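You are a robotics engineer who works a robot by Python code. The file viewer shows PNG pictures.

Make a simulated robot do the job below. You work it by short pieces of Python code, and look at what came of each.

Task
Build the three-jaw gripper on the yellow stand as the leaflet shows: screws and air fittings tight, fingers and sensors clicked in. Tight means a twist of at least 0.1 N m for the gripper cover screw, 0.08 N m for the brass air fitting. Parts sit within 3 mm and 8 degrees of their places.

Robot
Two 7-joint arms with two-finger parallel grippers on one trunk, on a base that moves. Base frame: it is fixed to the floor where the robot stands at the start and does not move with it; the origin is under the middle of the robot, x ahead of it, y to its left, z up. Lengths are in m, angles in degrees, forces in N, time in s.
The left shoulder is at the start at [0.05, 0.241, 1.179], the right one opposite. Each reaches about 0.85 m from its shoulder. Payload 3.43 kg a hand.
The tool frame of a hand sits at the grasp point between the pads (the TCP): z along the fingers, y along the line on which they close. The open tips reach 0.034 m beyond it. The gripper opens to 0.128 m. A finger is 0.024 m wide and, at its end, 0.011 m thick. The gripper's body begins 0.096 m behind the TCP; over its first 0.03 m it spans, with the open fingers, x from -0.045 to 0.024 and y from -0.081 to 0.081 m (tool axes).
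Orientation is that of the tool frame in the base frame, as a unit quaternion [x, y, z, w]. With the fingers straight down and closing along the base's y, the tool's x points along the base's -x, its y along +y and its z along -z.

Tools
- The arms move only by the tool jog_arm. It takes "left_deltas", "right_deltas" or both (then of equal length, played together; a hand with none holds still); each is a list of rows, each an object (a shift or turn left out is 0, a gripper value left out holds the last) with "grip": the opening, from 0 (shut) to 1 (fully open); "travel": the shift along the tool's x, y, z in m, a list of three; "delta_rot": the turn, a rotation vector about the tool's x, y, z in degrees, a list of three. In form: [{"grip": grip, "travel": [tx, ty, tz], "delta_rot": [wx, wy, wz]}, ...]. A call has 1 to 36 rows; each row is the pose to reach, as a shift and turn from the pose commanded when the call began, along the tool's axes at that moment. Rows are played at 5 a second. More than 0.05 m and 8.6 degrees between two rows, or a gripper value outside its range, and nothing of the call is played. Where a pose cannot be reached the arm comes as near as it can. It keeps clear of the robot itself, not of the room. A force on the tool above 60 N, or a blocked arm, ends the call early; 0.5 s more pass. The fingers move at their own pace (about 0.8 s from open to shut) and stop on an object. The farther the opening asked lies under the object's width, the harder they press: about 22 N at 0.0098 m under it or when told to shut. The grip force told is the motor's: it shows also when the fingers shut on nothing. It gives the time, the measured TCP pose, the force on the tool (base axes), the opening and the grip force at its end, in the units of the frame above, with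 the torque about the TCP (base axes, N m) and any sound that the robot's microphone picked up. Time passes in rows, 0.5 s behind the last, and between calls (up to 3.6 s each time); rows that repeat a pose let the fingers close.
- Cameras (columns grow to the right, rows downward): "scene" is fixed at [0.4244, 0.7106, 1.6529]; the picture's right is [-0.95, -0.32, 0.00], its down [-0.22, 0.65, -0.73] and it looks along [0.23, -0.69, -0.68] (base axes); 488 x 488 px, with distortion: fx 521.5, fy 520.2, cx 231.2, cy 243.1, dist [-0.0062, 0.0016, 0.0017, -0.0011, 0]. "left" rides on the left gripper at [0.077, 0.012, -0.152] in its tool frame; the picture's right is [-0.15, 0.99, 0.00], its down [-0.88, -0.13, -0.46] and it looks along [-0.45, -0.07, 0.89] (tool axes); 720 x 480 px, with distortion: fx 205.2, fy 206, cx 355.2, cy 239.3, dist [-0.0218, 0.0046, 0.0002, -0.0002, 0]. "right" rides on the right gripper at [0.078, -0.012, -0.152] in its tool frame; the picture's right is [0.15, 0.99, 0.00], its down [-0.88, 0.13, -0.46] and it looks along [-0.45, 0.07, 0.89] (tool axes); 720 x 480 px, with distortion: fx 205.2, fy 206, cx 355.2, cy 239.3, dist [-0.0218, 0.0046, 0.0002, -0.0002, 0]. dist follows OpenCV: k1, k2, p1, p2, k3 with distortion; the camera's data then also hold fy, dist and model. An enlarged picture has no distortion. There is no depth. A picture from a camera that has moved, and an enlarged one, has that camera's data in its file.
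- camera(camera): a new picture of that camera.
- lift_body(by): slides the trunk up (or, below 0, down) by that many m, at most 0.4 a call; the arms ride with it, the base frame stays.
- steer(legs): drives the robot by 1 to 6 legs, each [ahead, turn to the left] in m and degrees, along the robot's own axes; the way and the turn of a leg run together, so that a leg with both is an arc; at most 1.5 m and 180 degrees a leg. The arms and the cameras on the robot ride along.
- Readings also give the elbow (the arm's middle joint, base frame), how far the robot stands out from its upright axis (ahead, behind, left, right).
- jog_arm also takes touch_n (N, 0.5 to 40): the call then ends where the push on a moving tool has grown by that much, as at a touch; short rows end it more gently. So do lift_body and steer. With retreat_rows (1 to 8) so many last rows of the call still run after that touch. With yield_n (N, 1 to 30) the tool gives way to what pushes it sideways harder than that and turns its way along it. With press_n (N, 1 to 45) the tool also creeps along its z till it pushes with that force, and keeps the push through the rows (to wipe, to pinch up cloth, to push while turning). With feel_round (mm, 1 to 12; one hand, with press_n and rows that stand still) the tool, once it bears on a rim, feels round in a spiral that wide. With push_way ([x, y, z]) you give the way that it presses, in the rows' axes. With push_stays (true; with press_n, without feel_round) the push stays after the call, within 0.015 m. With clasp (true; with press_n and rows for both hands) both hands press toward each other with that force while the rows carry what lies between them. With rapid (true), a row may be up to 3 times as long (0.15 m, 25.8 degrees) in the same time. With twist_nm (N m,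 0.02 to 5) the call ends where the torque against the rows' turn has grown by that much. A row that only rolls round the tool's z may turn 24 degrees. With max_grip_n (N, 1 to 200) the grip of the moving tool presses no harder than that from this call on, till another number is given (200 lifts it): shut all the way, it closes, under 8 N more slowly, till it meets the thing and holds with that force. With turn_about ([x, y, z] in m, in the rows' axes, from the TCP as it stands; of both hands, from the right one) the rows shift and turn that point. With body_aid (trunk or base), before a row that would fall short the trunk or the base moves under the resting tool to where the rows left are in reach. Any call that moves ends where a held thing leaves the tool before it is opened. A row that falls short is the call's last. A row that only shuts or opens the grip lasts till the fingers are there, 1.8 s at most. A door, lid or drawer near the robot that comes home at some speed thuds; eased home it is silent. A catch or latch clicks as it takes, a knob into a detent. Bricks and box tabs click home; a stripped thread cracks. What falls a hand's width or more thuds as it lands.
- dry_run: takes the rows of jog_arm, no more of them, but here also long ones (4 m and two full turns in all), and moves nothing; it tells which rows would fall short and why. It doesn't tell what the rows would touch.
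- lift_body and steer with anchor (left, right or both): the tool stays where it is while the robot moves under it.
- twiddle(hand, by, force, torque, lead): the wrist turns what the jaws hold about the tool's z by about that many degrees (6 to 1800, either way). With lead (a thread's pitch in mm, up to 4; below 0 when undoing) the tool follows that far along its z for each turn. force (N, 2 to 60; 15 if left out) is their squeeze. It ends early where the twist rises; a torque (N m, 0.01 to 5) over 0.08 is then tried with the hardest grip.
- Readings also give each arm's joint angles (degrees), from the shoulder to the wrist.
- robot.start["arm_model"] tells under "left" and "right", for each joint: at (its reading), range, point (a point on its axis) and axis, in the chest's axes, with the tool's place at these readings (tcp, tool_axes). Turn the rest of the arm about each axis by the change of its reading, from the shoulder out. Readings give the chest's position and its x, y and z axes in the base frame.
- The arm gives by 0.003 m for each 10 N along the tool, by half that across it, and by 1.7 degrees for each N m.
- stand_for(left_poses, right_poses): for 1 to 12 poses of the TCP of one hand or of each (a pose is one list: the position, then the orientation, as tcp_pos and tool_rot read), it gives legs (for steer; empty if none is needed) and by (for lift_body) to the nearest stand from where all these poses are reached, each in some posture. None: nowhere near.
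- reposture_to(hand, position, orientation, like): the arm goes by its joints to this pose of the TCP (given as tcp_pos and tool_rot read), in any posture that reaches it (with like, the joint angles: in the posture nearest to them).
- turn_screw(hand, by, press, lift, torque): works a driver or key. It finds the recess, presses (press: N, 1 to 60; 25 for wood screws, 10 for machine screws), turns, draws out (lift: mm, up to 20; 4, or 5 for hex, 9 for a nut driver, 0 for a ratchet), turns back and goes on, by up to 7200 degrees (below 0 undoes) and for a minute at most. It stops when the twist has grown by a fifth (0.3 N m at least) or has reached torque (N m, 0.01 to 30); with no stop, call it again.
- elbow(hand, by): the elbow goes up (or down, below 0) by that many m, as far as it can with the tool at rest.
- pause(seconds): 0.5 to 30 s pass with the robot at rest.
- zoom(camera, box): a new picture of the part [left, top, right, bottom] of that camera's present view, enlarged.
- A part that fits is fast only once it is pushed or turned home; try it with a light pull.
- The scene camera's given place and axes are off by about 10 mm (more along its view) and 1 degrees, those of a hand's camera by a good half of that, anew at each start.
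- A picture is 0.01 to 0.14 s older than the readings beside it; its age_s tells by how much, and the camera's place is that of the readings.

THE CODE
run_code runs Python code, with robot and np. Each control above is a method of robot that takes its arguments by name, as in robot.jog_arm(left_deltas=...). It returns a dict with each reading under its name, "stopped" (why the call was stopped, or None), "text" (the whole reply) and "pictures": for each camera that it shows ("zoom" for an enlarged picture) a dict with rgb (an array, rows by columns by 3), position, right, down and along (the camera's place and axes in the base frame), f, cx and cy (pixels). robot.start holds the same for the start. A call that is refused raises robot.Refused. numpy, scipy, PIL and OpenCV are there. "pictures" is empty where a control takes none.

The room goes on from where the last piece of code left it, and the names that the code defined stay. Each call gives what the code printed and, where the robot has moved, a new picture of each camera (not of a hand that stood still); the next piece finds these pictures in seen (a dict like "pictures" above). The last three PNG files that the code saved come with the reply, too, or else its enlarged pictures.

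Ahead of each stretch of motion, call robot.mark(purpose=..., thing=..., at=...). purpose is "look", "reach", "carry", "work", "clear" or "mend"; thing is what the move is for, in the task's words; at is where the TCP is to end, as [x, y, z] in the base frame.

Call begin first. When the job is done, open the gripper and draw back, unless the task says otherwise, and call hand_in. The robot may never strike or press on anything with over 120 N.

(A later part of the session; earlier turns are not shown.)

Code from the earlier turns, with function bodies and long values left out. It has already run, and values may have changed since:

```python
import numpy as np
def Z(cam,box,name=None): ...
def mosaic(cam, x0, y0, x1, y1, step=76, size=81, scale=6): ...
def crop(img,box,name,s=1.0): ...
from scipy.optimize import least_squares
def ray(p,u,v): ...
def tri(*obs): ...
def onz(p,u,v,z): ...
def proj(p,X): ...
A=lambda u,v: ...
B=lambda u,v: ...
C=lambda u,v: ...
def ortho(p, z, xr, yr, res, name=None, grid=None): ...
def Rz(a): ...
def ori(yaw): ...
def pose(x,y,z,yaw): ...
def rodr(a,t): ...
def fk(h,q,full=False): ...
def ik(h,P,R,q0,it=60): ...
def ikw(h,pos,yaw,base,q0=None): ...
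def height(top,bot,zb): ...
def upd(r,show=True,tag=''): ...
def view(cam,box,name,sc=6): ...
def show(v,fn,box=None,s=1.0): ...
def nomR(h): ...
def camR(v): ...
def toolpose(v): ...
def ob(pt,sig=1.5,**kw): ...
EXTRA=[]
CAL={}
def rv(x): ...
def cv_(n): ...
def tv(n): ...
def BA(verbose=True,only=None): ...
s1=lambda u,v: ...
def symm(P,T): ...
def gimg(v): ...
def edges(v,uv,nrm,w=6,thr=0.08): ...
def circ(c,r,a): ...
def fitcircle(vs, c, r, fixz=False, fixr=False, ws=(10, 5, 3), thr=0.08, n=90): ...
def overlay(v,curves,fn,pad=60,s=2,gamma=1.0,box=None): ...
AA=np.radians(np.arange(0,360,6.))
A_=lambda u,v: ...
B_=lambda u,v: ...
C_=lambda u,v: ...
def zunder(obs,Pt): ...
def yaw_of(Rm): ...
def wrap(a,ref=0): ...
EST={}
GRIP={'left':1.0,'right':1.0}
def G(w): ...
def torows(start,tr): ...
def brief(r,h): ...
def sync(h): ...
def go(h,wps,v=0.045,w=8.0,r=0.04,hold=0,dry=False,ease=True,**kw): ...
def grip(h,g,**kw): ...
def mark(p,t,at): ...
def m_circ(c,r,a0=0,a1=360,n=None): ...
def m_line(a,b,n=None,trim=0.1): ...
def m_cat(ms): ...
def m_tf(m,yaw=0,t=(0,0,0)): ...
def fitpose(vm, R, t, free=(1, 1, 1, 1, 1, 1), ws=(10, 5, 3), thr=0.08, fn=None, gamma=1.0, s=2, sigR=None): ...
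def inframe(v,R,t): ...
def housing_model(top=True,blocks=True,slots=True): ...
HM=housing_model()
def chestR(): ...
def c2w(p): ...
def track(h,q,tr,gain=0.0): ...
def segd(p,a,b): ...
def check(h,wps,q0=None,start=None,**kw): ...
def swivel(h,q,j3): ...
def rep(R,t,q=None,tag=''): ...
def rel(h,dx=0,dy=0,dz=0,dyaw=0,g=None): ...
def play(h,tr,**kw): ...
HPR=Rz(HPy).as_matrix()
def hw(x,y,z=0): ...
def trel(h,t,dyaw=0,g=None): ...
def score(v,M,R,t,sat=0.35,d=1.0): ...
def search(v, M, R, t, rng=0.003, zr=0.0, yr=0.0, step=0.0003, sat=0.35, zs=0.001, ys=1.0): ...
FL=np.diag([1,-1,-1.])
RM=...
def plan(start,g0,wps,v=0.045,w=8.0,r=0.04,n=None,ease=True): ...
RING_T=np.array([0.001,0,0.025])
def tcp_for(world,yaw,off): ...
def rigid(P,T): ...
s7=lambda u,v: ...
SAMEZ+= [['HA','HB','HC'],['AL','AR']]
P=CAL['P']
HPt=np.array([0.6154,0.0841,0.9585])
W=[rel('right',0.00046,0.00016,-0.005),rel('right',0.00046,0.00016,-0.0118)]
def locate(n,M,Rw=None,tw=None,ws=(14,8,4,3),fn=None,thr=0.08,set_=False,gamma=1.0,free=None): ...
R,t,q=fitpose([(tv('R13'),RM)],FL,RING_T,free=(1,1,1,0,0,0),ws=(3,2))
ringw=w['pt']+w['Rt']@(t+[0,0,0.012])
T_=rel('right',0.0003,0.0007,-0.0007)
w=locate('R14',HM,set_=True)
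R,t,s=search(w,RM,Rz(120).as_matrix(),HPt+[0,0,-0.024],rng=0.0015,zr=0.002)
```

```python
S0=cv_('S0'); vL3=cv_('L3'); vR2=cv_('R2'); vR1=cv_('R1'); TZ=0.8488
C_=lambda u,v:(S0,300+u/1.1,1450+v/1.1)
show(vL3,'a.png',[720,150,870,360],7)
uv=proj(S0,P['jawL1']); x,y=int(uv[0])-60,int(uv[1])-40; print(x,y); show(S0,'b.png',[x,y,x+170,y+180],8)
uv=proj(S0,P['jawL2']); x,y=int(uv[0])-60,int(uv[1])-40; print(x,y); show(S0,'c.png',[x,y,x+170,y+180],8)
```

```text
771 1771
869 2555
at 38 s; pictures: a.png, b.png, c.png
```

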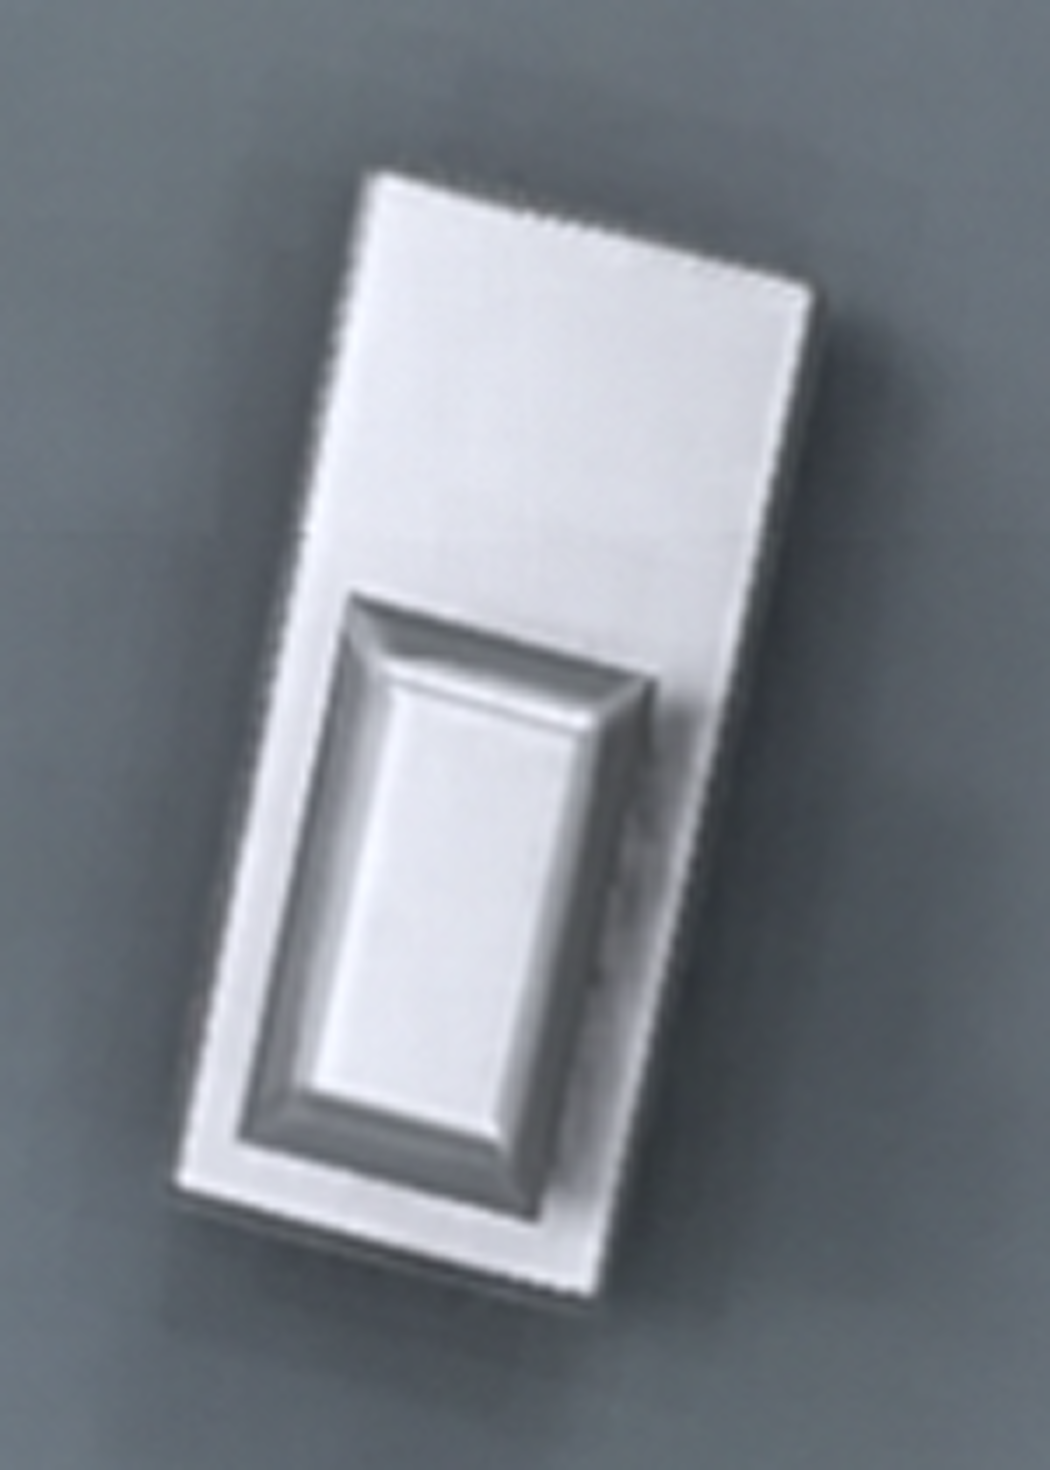

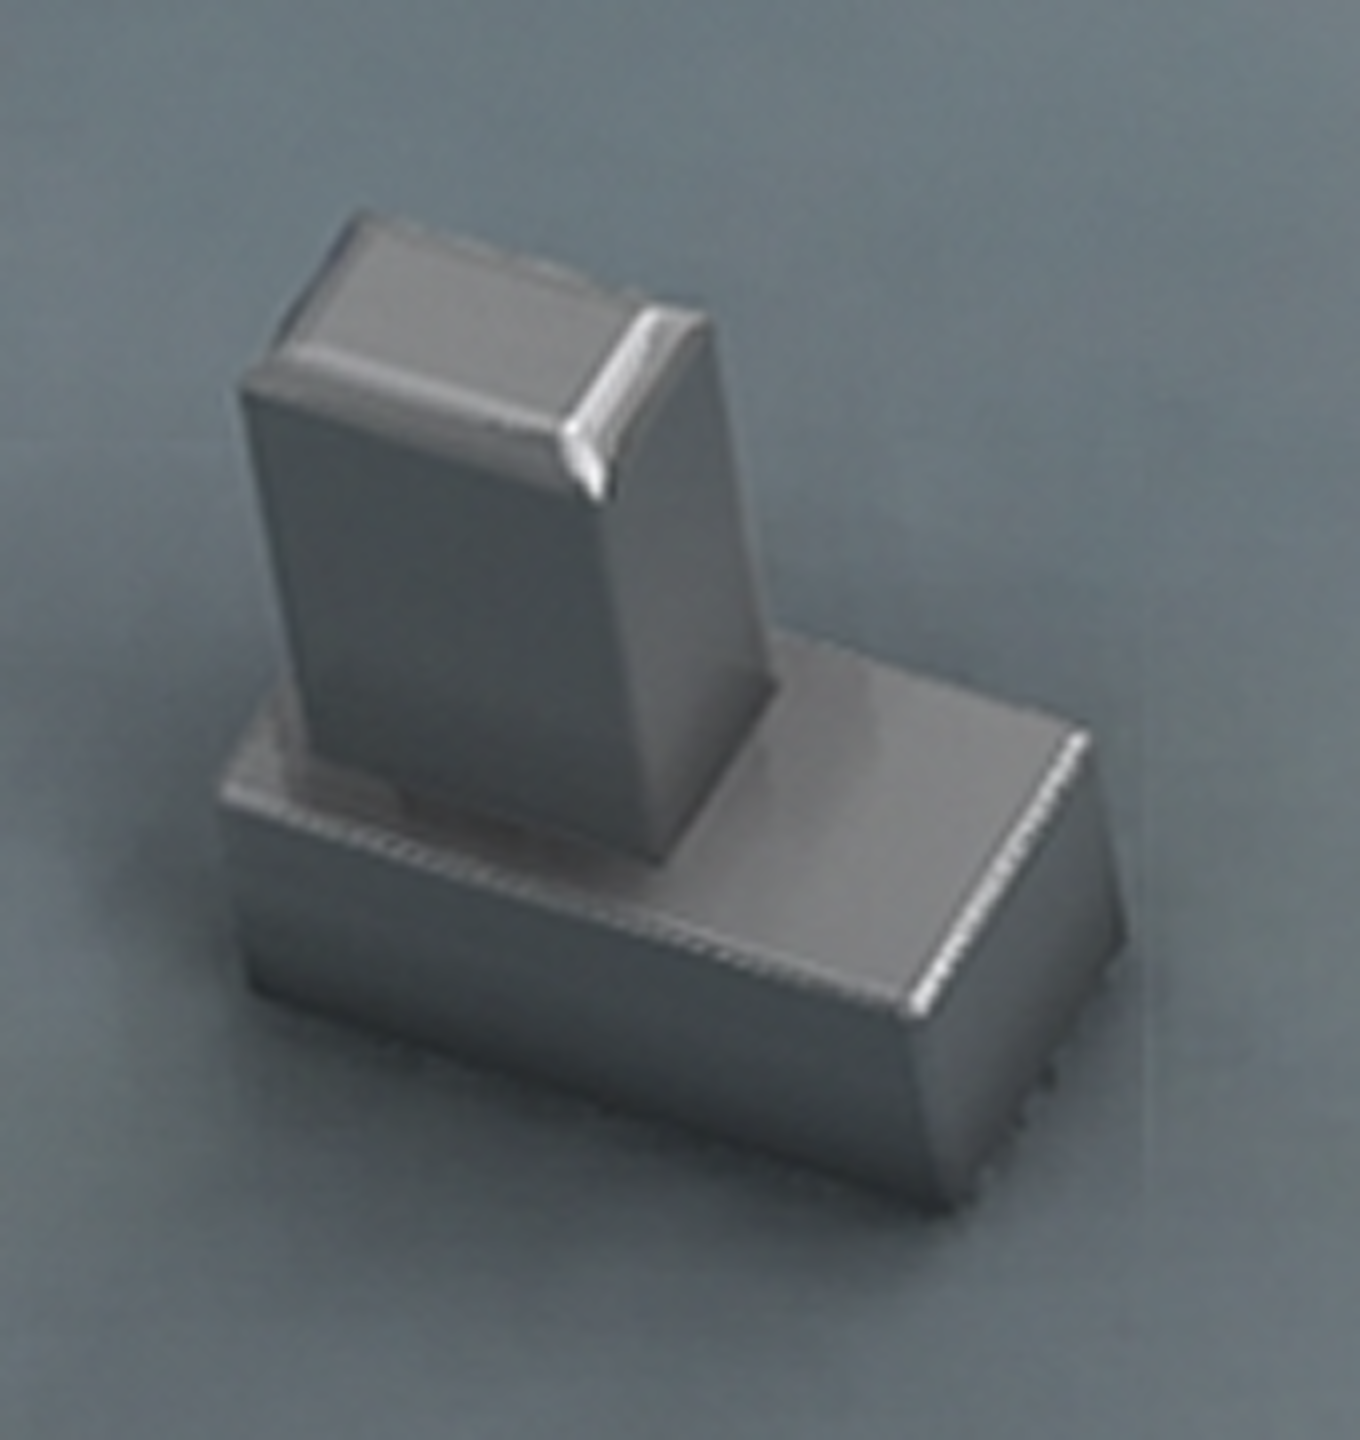

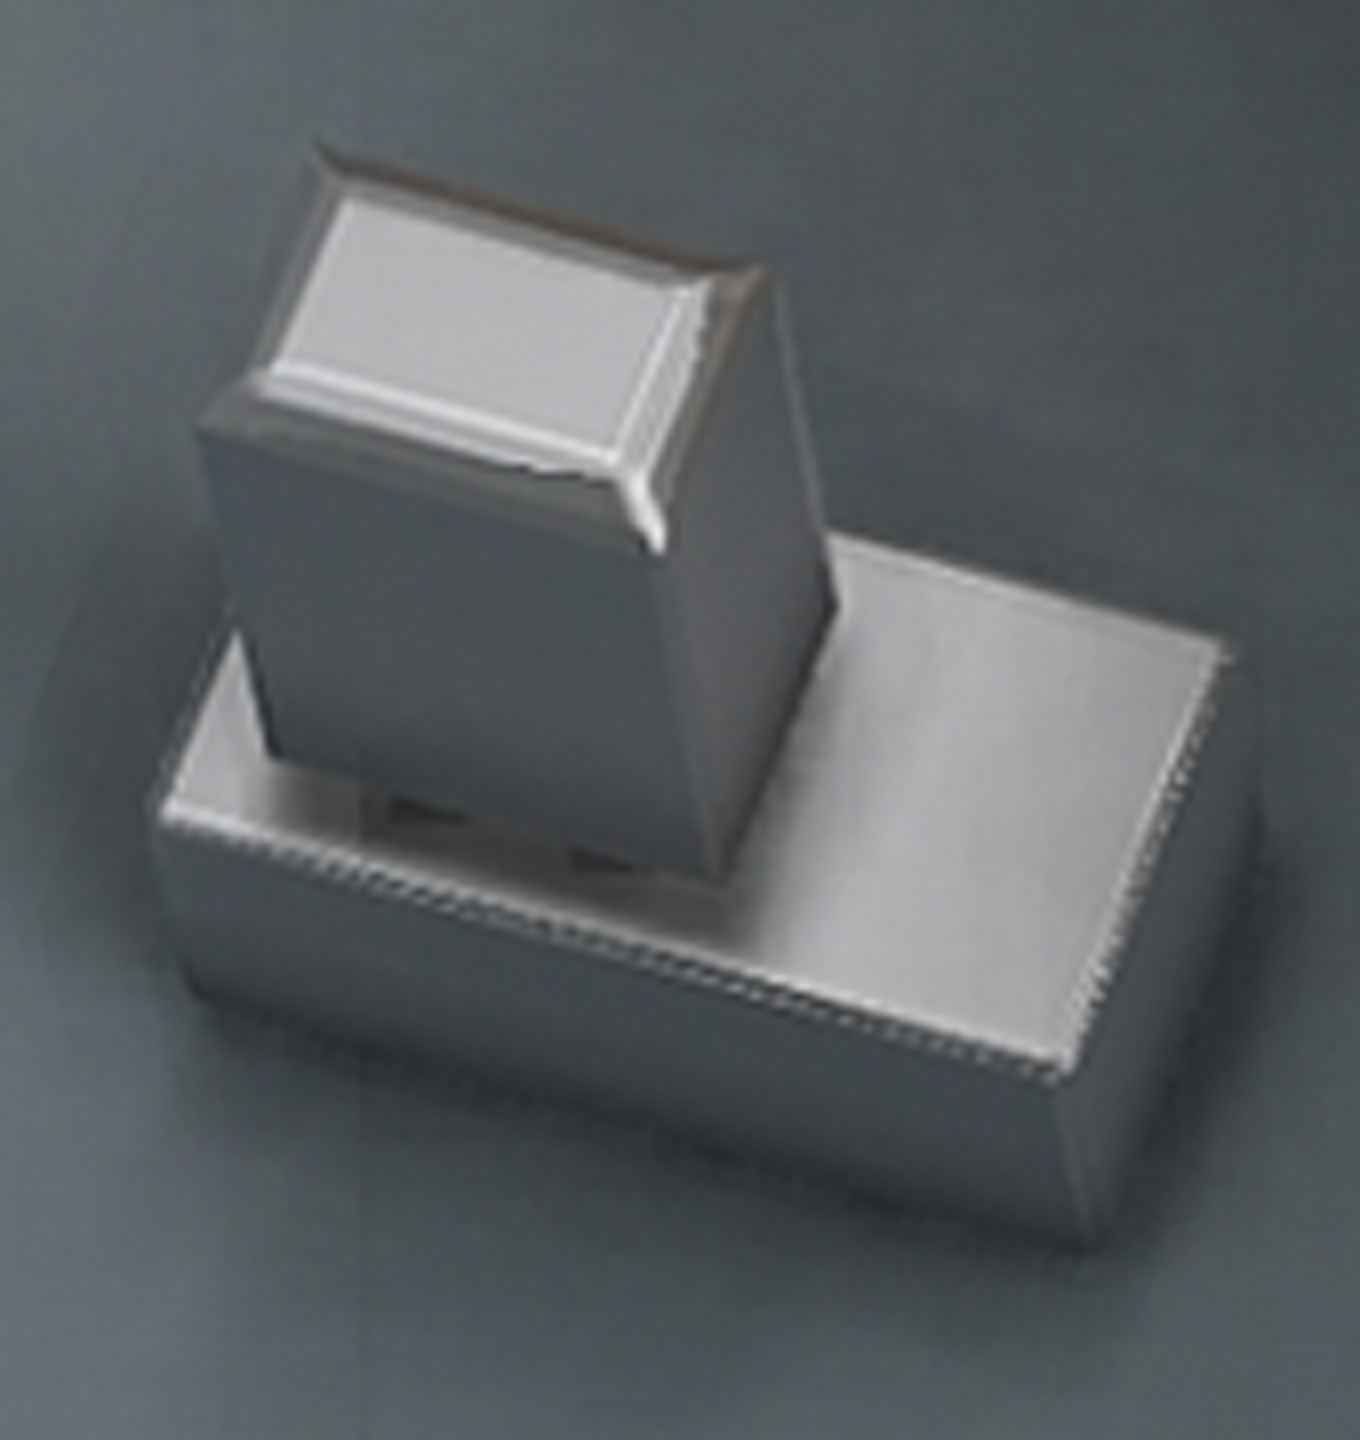

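```python
def cp(o,s): return lambda u,v:(o[0]+(u+0.5)/s-0.5,o[1]+(v+0.5)/s-0.5)
def jawpt(k,d):
    a,b,Wd,Hh,px,py,hs=d; lv,e,s=k[0],k[1],(1 if k[2]=='+' else -1)
    if lv in 'tb': return np.array([b if e=='o' else -a,s*Wd/2,Hh if lv=='t' else 0])
    return np.array([px/2*(1 if e=='o' else -1),s*py/2,hs if lv=='s' else Hh])
JD=[]
f=cp((720,150),7); JD+=[(0,vL3,k,f(*uv)) for k,uv in {'ti-':(365,165),'ti+':(825,285),'to+':(603,1308),'to-':(168,1198),'si-':(351,592),'si+':(656,678),'so+':(538,1222),'so-':(240,1140)}.items()]
f=cp((771,1771),8); JD+=[(0,S0,k,f(*uv)) for k,uv in {'to+':(220,797),'ti+':(910,1020),'ti-':(1090,735),'bo+':(250,988),'bi+':(948,1215),'bi-':(1128,935),'so+':(243,392),'si+':(603,497),'si-':(712,318),'fi+':(660,865),'fi-':(778,685)}.items()]
f=cp((869,2555),8); JD+=[(1,S0,k,f(*uv)) for k,uv in {'to+':(155,822),'ti+':(1062,1080),'ti-':(1237,645),'bo+':(192,992),'bi+':(1095,1247),'so+':(195,430),'si+':(660,553),'si-':(772,270),'so-':(316,142),'fo+':(270,755),'fi+':(725,882),'fi-':(838,605)}.items()]
f=cp((1390,1100),6); JD+=[(2,vR2,k,f(*uv)) for k,uv in {'ti-':(262,430),'ti+':(530,218),'to-':(618,888),'bi-':(178,370),'bi+':(440,155),'fi-':(457,583),'fi+':(635,452),'si-':(628,733),'si+':(808,592),'so-':(812,962),'so+':(970,838)}.items()]
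def res(x):
    return np.concatenate([proj(v,Rz(x[9+3*j]*1000).apply(jawpt(k,x[:7]))+[x[7+3*j],x[8+3*j],x[16]])-uv for j,v,k,uv in JD]+[[(x[16]-TZ)/0.0003]])
s=least_squares(res,[0.02,0.01,0.016,0.012,0.016,0.01,0.036,0.8007,0.1489,0,0.6626,0.3787,0,0.82,-0.47,-0.065,TZ],x_scale=1e-3)
print(s.x[:7]*1000,s.x[7:16].reshape(3,3)*[1,1,1000],s.x[16],np.abs(s.fun).max(),np.abs(s.fun).mean())
JAW={'L1':s.x[7:10]*[1,1,1000],'L2':s.x[10:13]*[1,1,1000],'R':s.x[13:16]*[1,1,1000]}
# piston
pt_=P['piston']
print(fitcircle([(vL3,(0,360))],[pt_[0],pt_[1],pt_[2]],0.006,fixz=True,ws=(5,3)))
overlay(S0,[circ(pt_,0.006,AA[::2]),circ(pt_-[0,0,0.002],0.008,AA[::2]),circ([pt_[0],pt_[1],TZ+0.010],0.017,AA),circ([pt_[0],pt_[1],TZ+0.001],0.018,AA),circ([pt_[0],pt_[1],TZ+0.010],0.008,AA[::2])],'a.png',pad=20,s=7)
overlay(vL3,[circ(pt_,0.006,AA[::2]),circ(pt_-[0,0,0.002],0.008,AA[::2]),circ([pt_[0],pt_[1],TZ+0.010],0.017,AA),circ([pt_[0],pt_[1],TZ+0.001],0.018,AA),circ([pt_[0],pt_[1],TZ+0.010],0.008,AA[::2])],'b.png',pad=20,s=7);
print(pt_)
```

```text
[20.6417 11.0416 15.3963 12.7423 15.7371  9.7198 35.8825] [[  0.801    0.1489  -2.2764]
 [  0.6628   0.3783   2.3123]
 [  0.8145  -0.468  -56.5416]] 0.848905998217189 3.2310714840982655 0.5514817825705325
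(array([0.9323, 0.1541, 0.9006, 0.0062]), 0.21, [82])
[0.9317 0.1542 0.9006]
at 38 s; pictures: a.png, b.png
```

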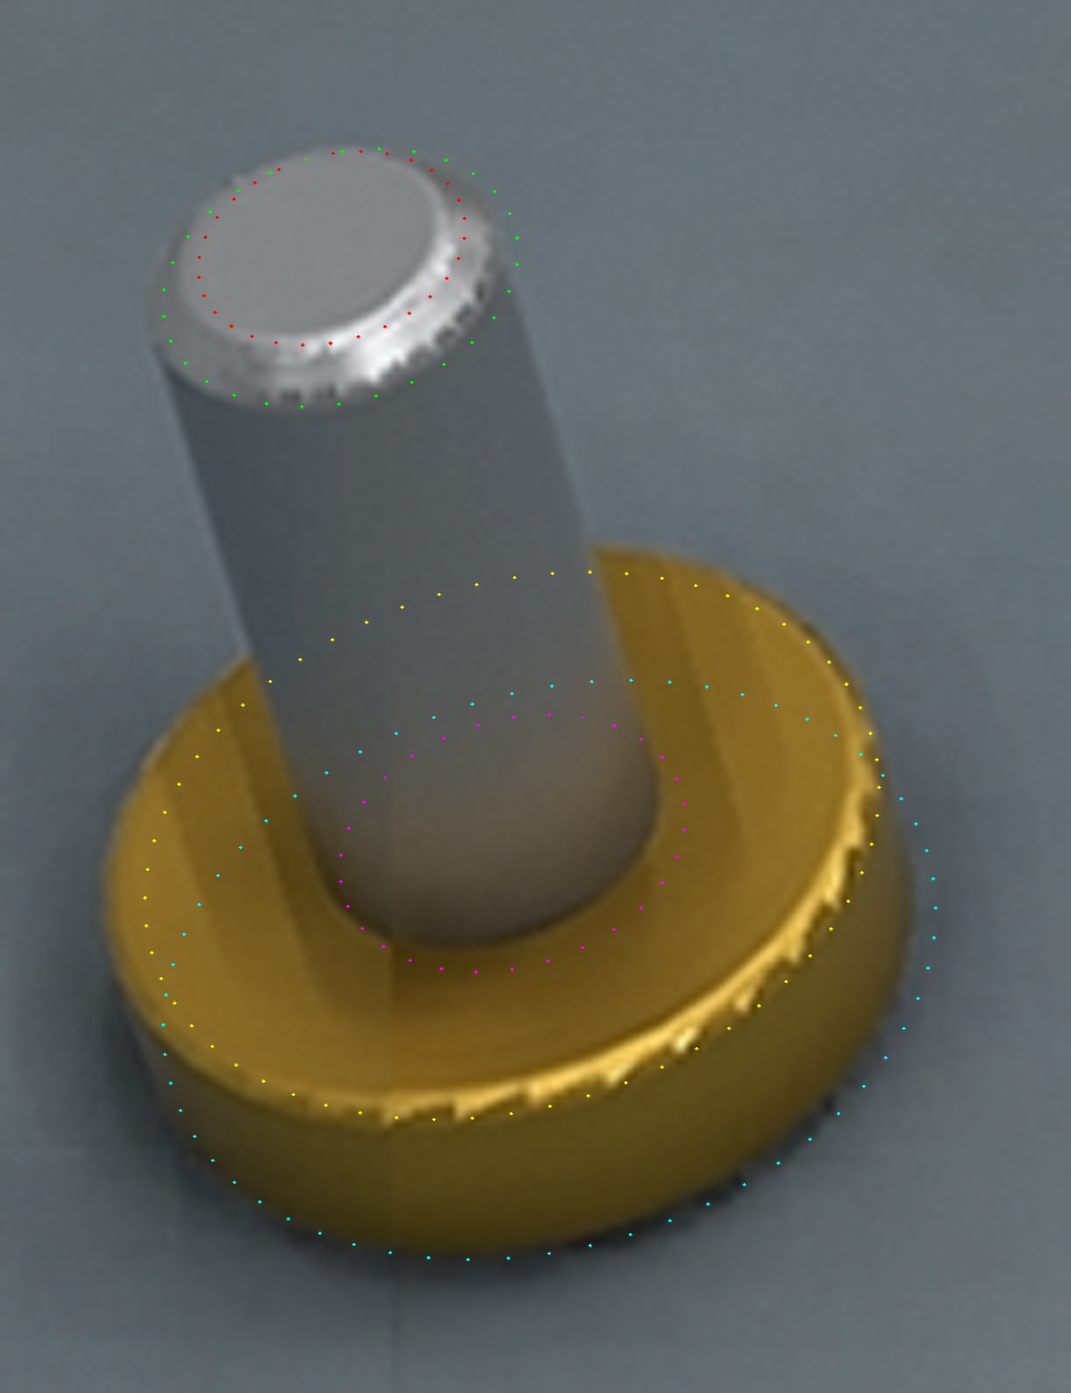

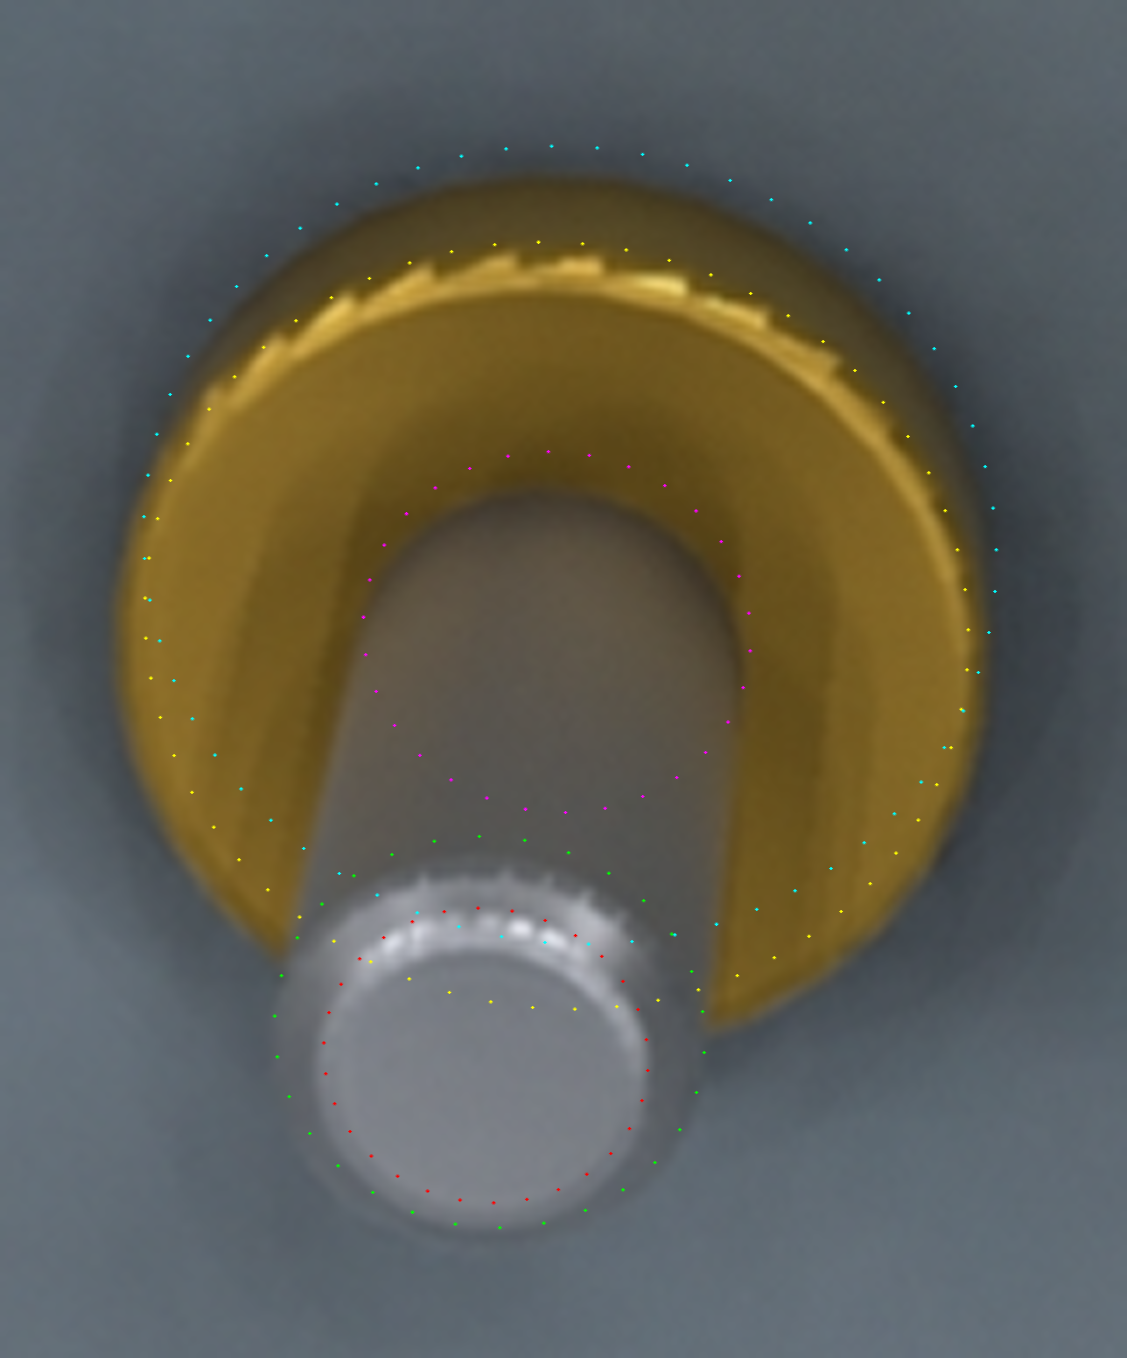

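```python
TIP=0.0345
x,y=EST['right'][:2]; j=JAW['R']
W=[(x,y,1.03,-59.9,G(0.048)),(0.76,-0.36,1.03,j[2],G(0.03)),(j[0],j[1],0.99,j[2],G(0.03)),(j[0],j[1],0.937,j[2],G(0.03))]
check('right',W,r=[0.02,0.06,0.03]); go('right',W,r=[0.02,0.06,0.03],dry=True)
mark('reach','jaw',W[-1])
r=go('right',W,r=[0.02,0.06,0.03])
```

```text
20 rows; end q [  90.   35.  -92.   48.  -89.   89. -120.] elbow [ 0.514 -0.467  1.18 ] margins [67.  9. 55. 46. 75. 17. 52.] axis clearance {'red': 0.286, 'green': 0.319}
20 rows; every row is in reach
t 42.4 | stopped: None
  right tcp [0.8137, -0.4674, 0.9374] yaw -56.31 tilt [-0.05  0.16] est [  0.8145  -0.468    0.937  -56.5416] F [0.2, 0.8, 0.5] T [-0.01, 0.01, -0.01] w 0.0303 gf 0.0 q [89.9, 35.8, -91.0, 48.1, -89.3, 89.1, -119.9]
  >> right joints allow a turn about the tool's z of: [290.0, -50.0]
at 42 s; pictures: scene, right
```

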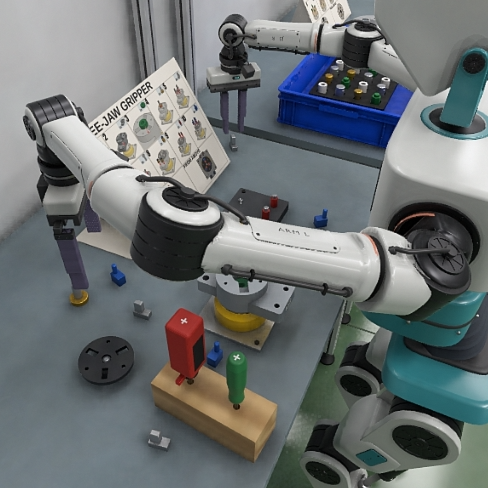

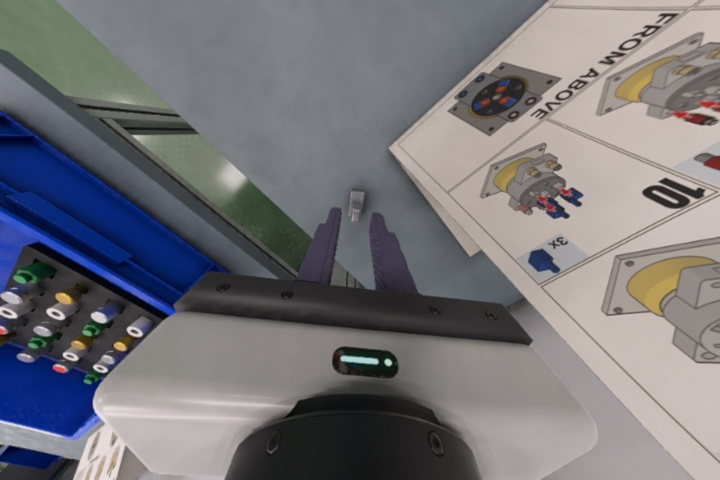

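```python
_,_,Rt,pt=CAL['cams']['L3']; EST['left']=np.r_[pt,yaw_of(Rt)]; print(EST['left'])
pp=np.array([0.9325,0.1541,0.901])
W=[(pp[0],pp[1],1.0,20,G(0.036)),(pp[0],pp[1],0.952,20,G(0.036))]
check('left',W,r=0.03)
mark('reach','piston',W[-1])
r=go('left',W,r=0.03,v=0.035)
v=view('left',[295,160,415,260],'L15'); 
def sil(v,c,r,z0,z1,R=np.eye(3),t=np.zeros(3),n=10):
    cam=R.T@(v['position']-t); d=cam[:2]-np.array(c[:2]); a=np.arctan2(d[1],d[0]); b=np.arccos(r/np.linalg.norm(d))
    return m_cat([m_line((c[0]+r*np.cos(a+s*b),c[1]+r*np.sin(a+s*b),z0),(c[0]+r*np.cos(a+s*b),c[1]+r*np.sin(a+s*b),z1),n) for s in(1,-1)])
def piston_model(v,R,t):
    return m_cat([m_circ((0,0,0.052),0.006),m_circ((0,0,0.0105),0.0178,60,125),m_circ((0,0,0.0105),0.0178,235,300),m_circ((0,0,0.001),0.0178,-60,60),m_circ((0,0,0.0115),0.008,-70,70),sil(v,(0,0),0.008,0.013,0.05,R,t)])
w=cv_('L15'); R=Rz(200).as_matrix(); t=np.array([pp[0],pp[1],TZ]); PM=piston_model(w,R,t)
R,t,s=search(w,PM,R,t,rng=0.003); print(t,s)
R,t,q=fitpose([(w,PM)],R,t,free=(1,1,0,0,0,0),ws=(4,3),fn='a.png',s=4); print(t,q,w['pt'],w['Rt'].T@(t-w['pt']))
```

```text
[ 0.87    0.1703  1.0393 20.2092]
4 rows; end q [  99.   21. -114.   40.  -69.   83. -136.] elbow [0.653 0.26  1.217] margins [61. 44. 33. 37. 95. 27. 36.] axis clearance {'red': 0.164, 'green': 0.187}
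t 44.5 | stopped: None
  left tcp [0.9323, 0.1531, 0.9526] yaw 20.04 tilt [0.11 0.02] est [ 0.9325  0.1541  0.952  20.    ] F [-0.6, -0.9, 0.2] T [0.01, -0.04, 0.01] w 0.0359 gf 0.1 q [98.5, 20.9, -112.9, 39.7, -69.7, 83.7, -135.2]
  >> left joints allow a turn about the tool's z of: [30.0, -310.0]
[0.9316 0.1535 0.8488] 0.947074899420167
[0.9318 0.1536 0.8488] (0.29, 84, 108) [0.9322 0.1524 0.9526] [0.0004 0.0011 0.1038]
at 44 s; pictures: scene, left, a.png
```

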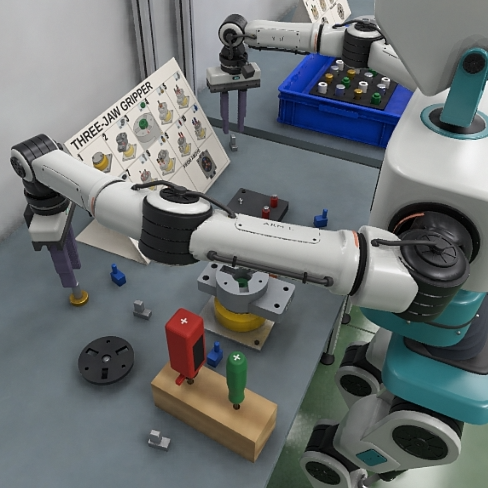

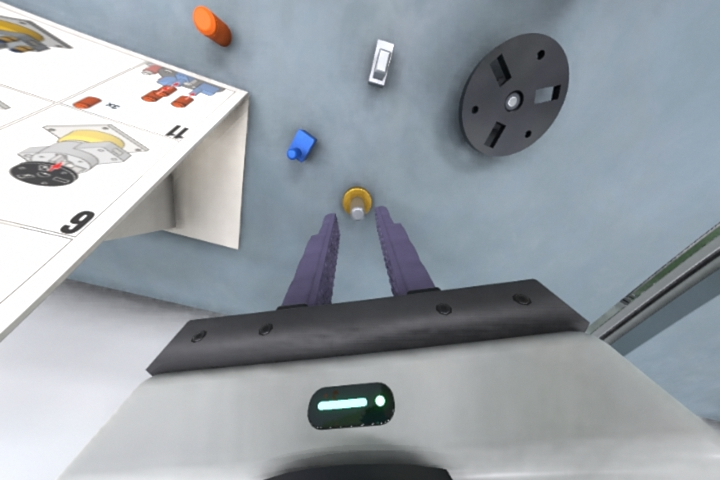

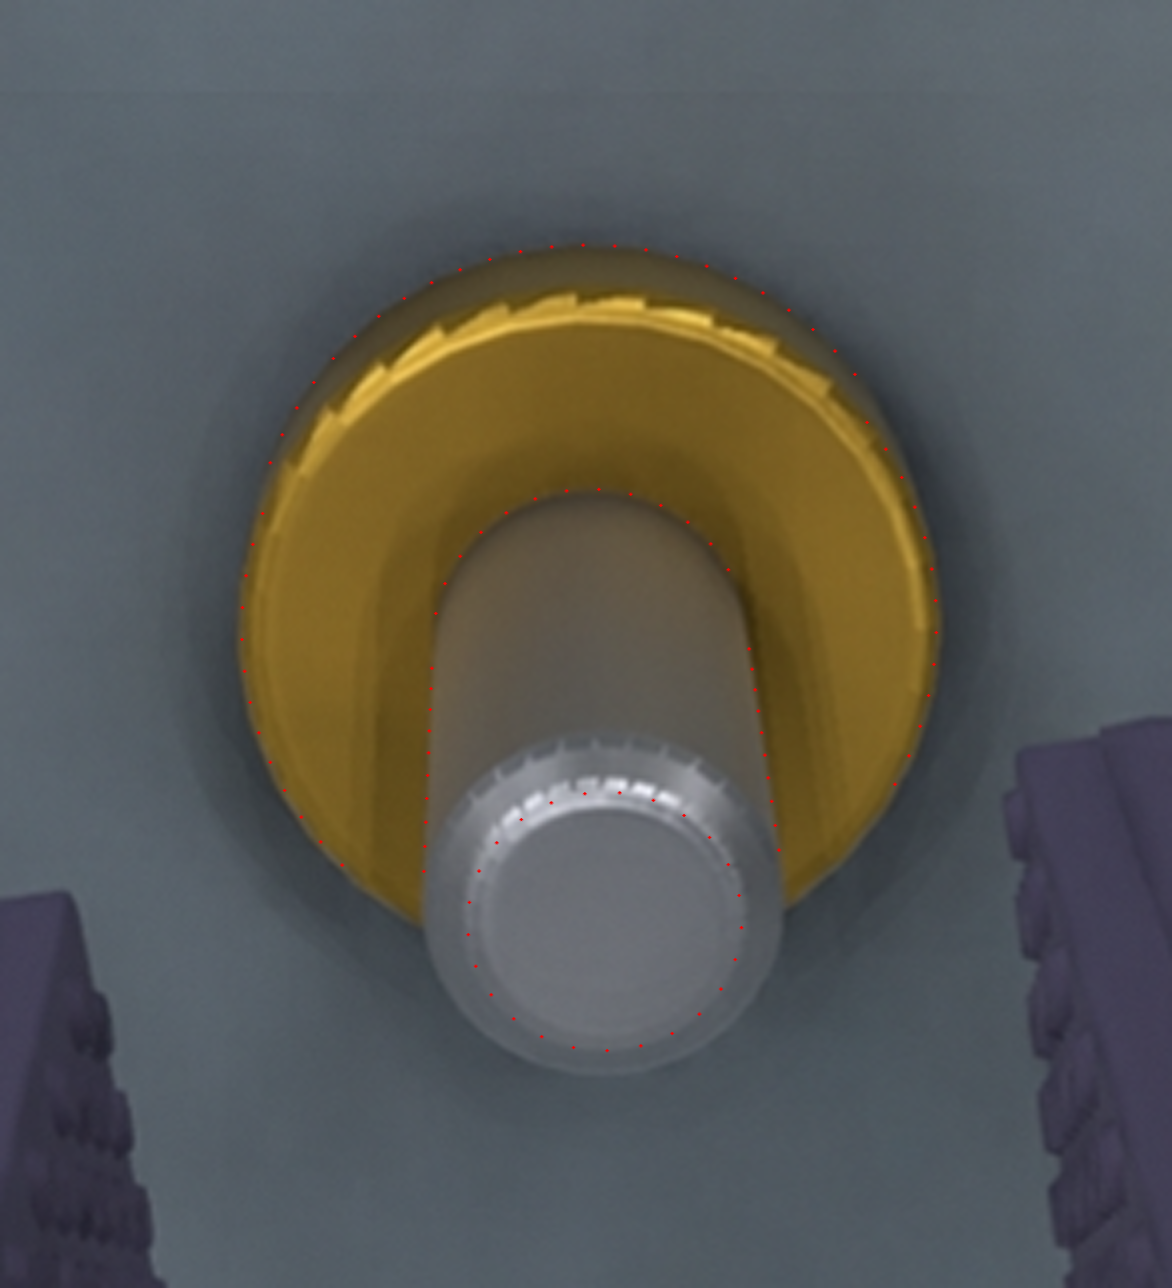

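```python
view('left',[280,20,580,170],'L15b')
def descend_close(h,t,dyaw=0,v=0.012,**kw):
    T_=trel(h,t,dyaw); M_=trel(h,(t[0],t[1],min(t[2]*0.4,0.012)),dyaw)
    tr=plan(EST[h],GRIP[h],[M_,T_],v=v,r=0.005)
    tr=np.vstack([tr,np.r_[T_,0.0]]); return play(h,tr,**kw)
mark('reach','piston',trel('left',(0.0004,0.0011,0.0373)))
r=descend_close('left',(0.0004,0.0011,0.0373))
v=view('left',[295,165,415,265],'L16'); w=tv('L16'); t=np.array([0,0,0.0665]); PM=piston_model(w,FL,t)
R,t,s=search(w,PM,FL,t,rng=0.002,zr=0.002); print(t,s)
R,t,q=fitpose([(w,PM)],R,t,free=(1,1,1,0,0,0),ws=(4,3),fn='a.png',s=4); print(t,q)
```

```text
t 46.2 | stopped: None
  left tcp [0.9318, 0.1544, 0.9159] yaw 20.04 tilt [-0.02  0.11] est [ 0.9317  0.155   0.9147 20.    ] F [0.5, 0.3, 0.0] T [-0.02, -0.03, -0.01] w 0.0155 gf 22.1 q [94.9, 20.9, -113.0, 39.5, -70.6, 80.2, -135.2]
  >> left joints allow a turn about the tool's z of: [30.0, -310.0]
[-0.0005 -0.0002  0.0665] 0.8034684458837702
[-0.0002 -0.      0.0659] (0.31, 70, 108)
at 46 s; pictures: scene, left, a.png
```

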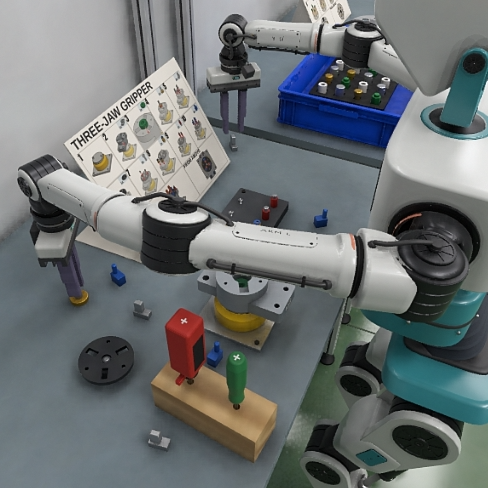

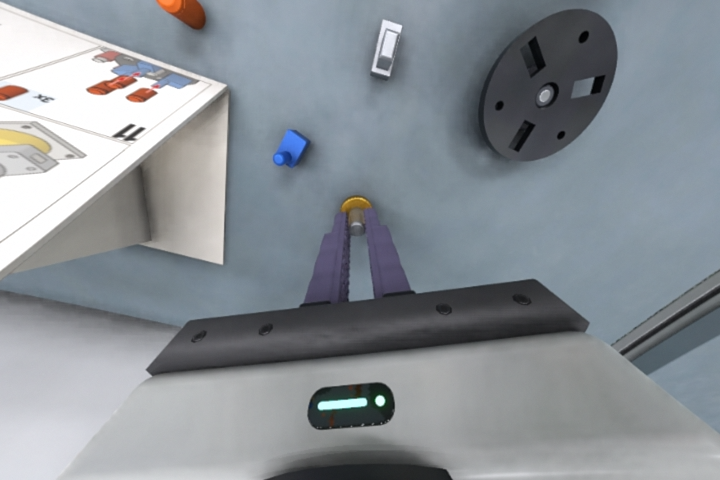

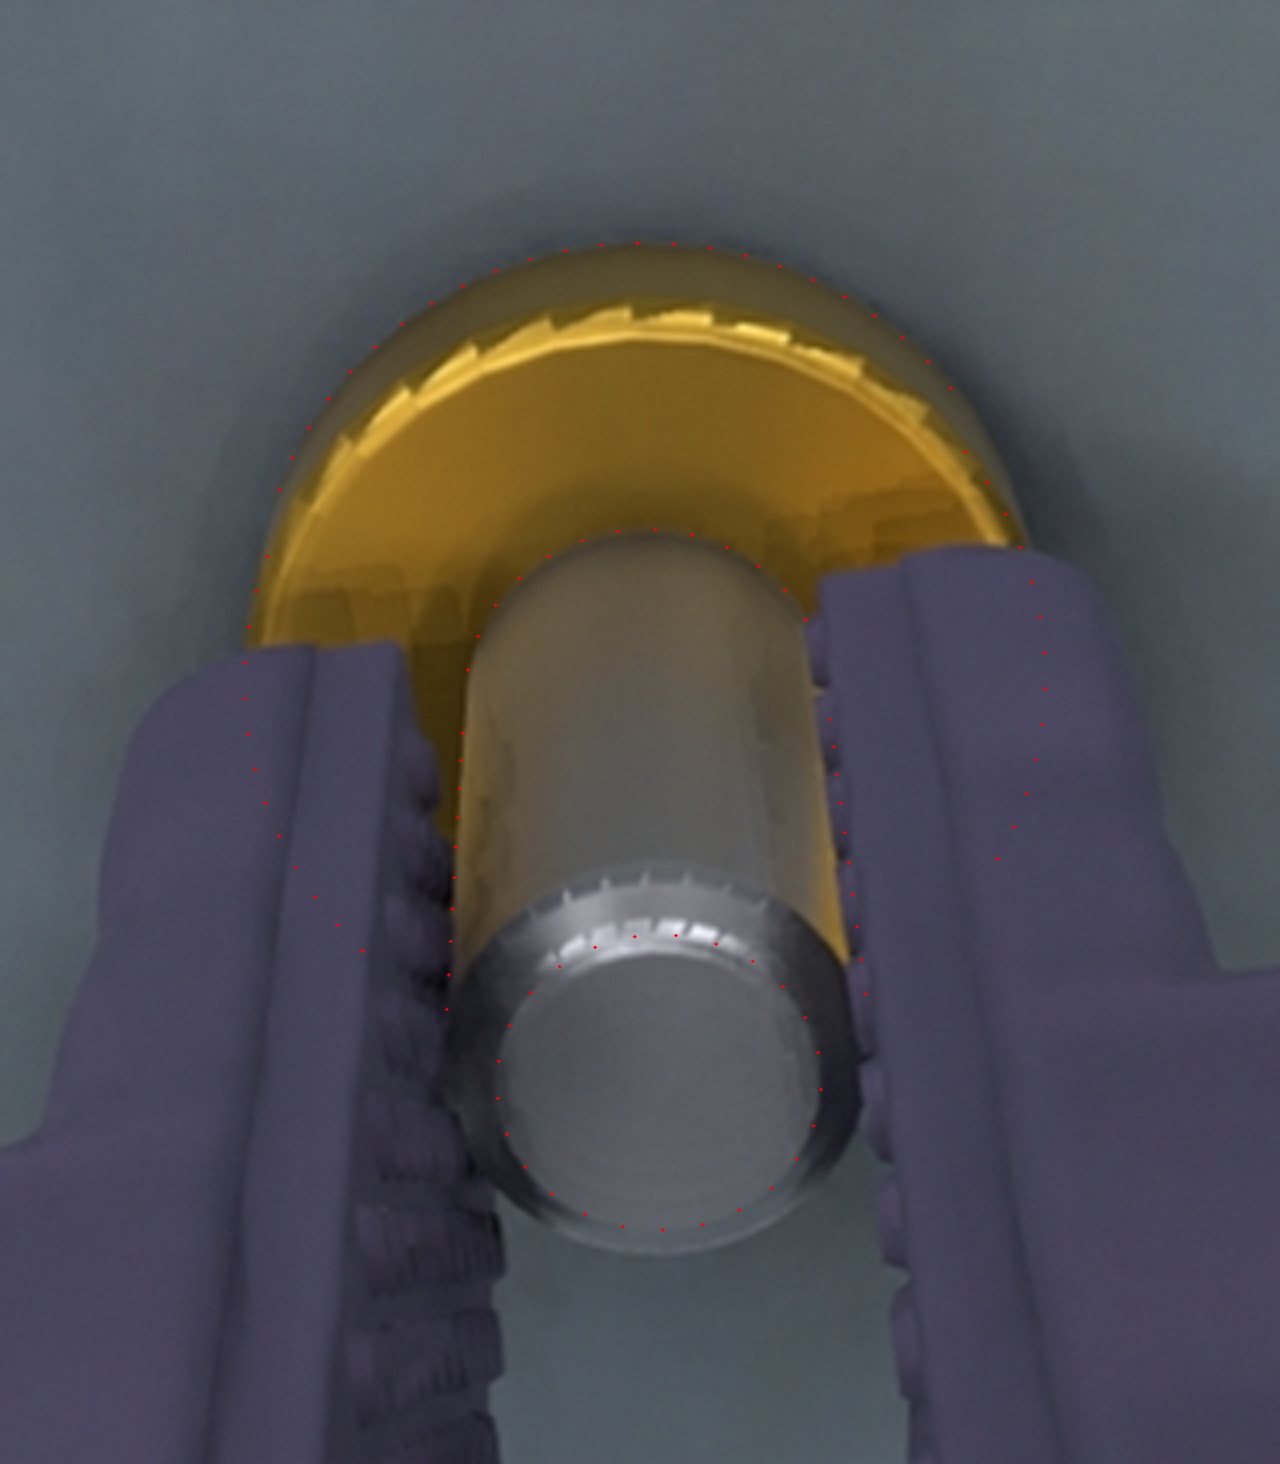

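```python
PIS_T=np.array([-0.0002,0,0.066])
T_=tcp_for(HPt+[0,0,0.006],0,PIS_T); x,y=EST['left'][:2]
W=[(x,y,0.98,20),(0.76,0.115,1.055,10),(T_[0],T_[1],1.055,0),T_]
check('left',W,r=[0.03,0.06,0.03])
mark('carry','piston',T_)
r=go('left',W,r=[0.03,0.06,0.03])
v=view('left',[280,110,450,290],'L17')
w=locate('L17',HM,set_=True,fn='a.png')
R,t,q=fitpose([(tv('L17'),PM)],FL,PIS_T,free=(1,1,0,0,0,0),ws=(4,3)); print(t,q)
d=(w['pt']+w['Rt']@t-HPt); print('piston bottom - bore',d*1000)
```

```text
14 rows; end q [ 123.   44. -108.  127.  -67.   81.  -94.] elbow [0.577 0.38  1.305] margins [45. 44. 34. 17. 93. 28. 37.] axis clearance {'red': 0.153, 'green': 0.179}
t 49.3 | stopped: None
  left tcp [0.6164, 0.0847, 1.03] yaw -0.00 tilt [ 0.   -0.23] est [0.6152 0.0841 1.0305 0.    ] F [0.1, -0.4, -1.4] T [0.04, 0.03, -0.02] w 0.0155 gf 21.7 q [124.5, 43.6, -109.2, 126.9, -67.0, 80.2, -94.4]
  >> left joints allow a turn about the tool's z of: [80.0, -290.0]
located left [0.6159 0.0837 1.0297 0.0265] tilt [ 0.22 -0.22] vs est [ 0.7  -0.4  -0.83  0.03] vs reading [-0.66 -0.6  -0.9 ] (0.44, 291, 361)
[-0.0001  0.      0.066 ] (0.38, 66, 108)
piston bottom - bore [ 0.8193 -0.619   5.1668]
at 49 s; pictures: scene, left, a.png
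```

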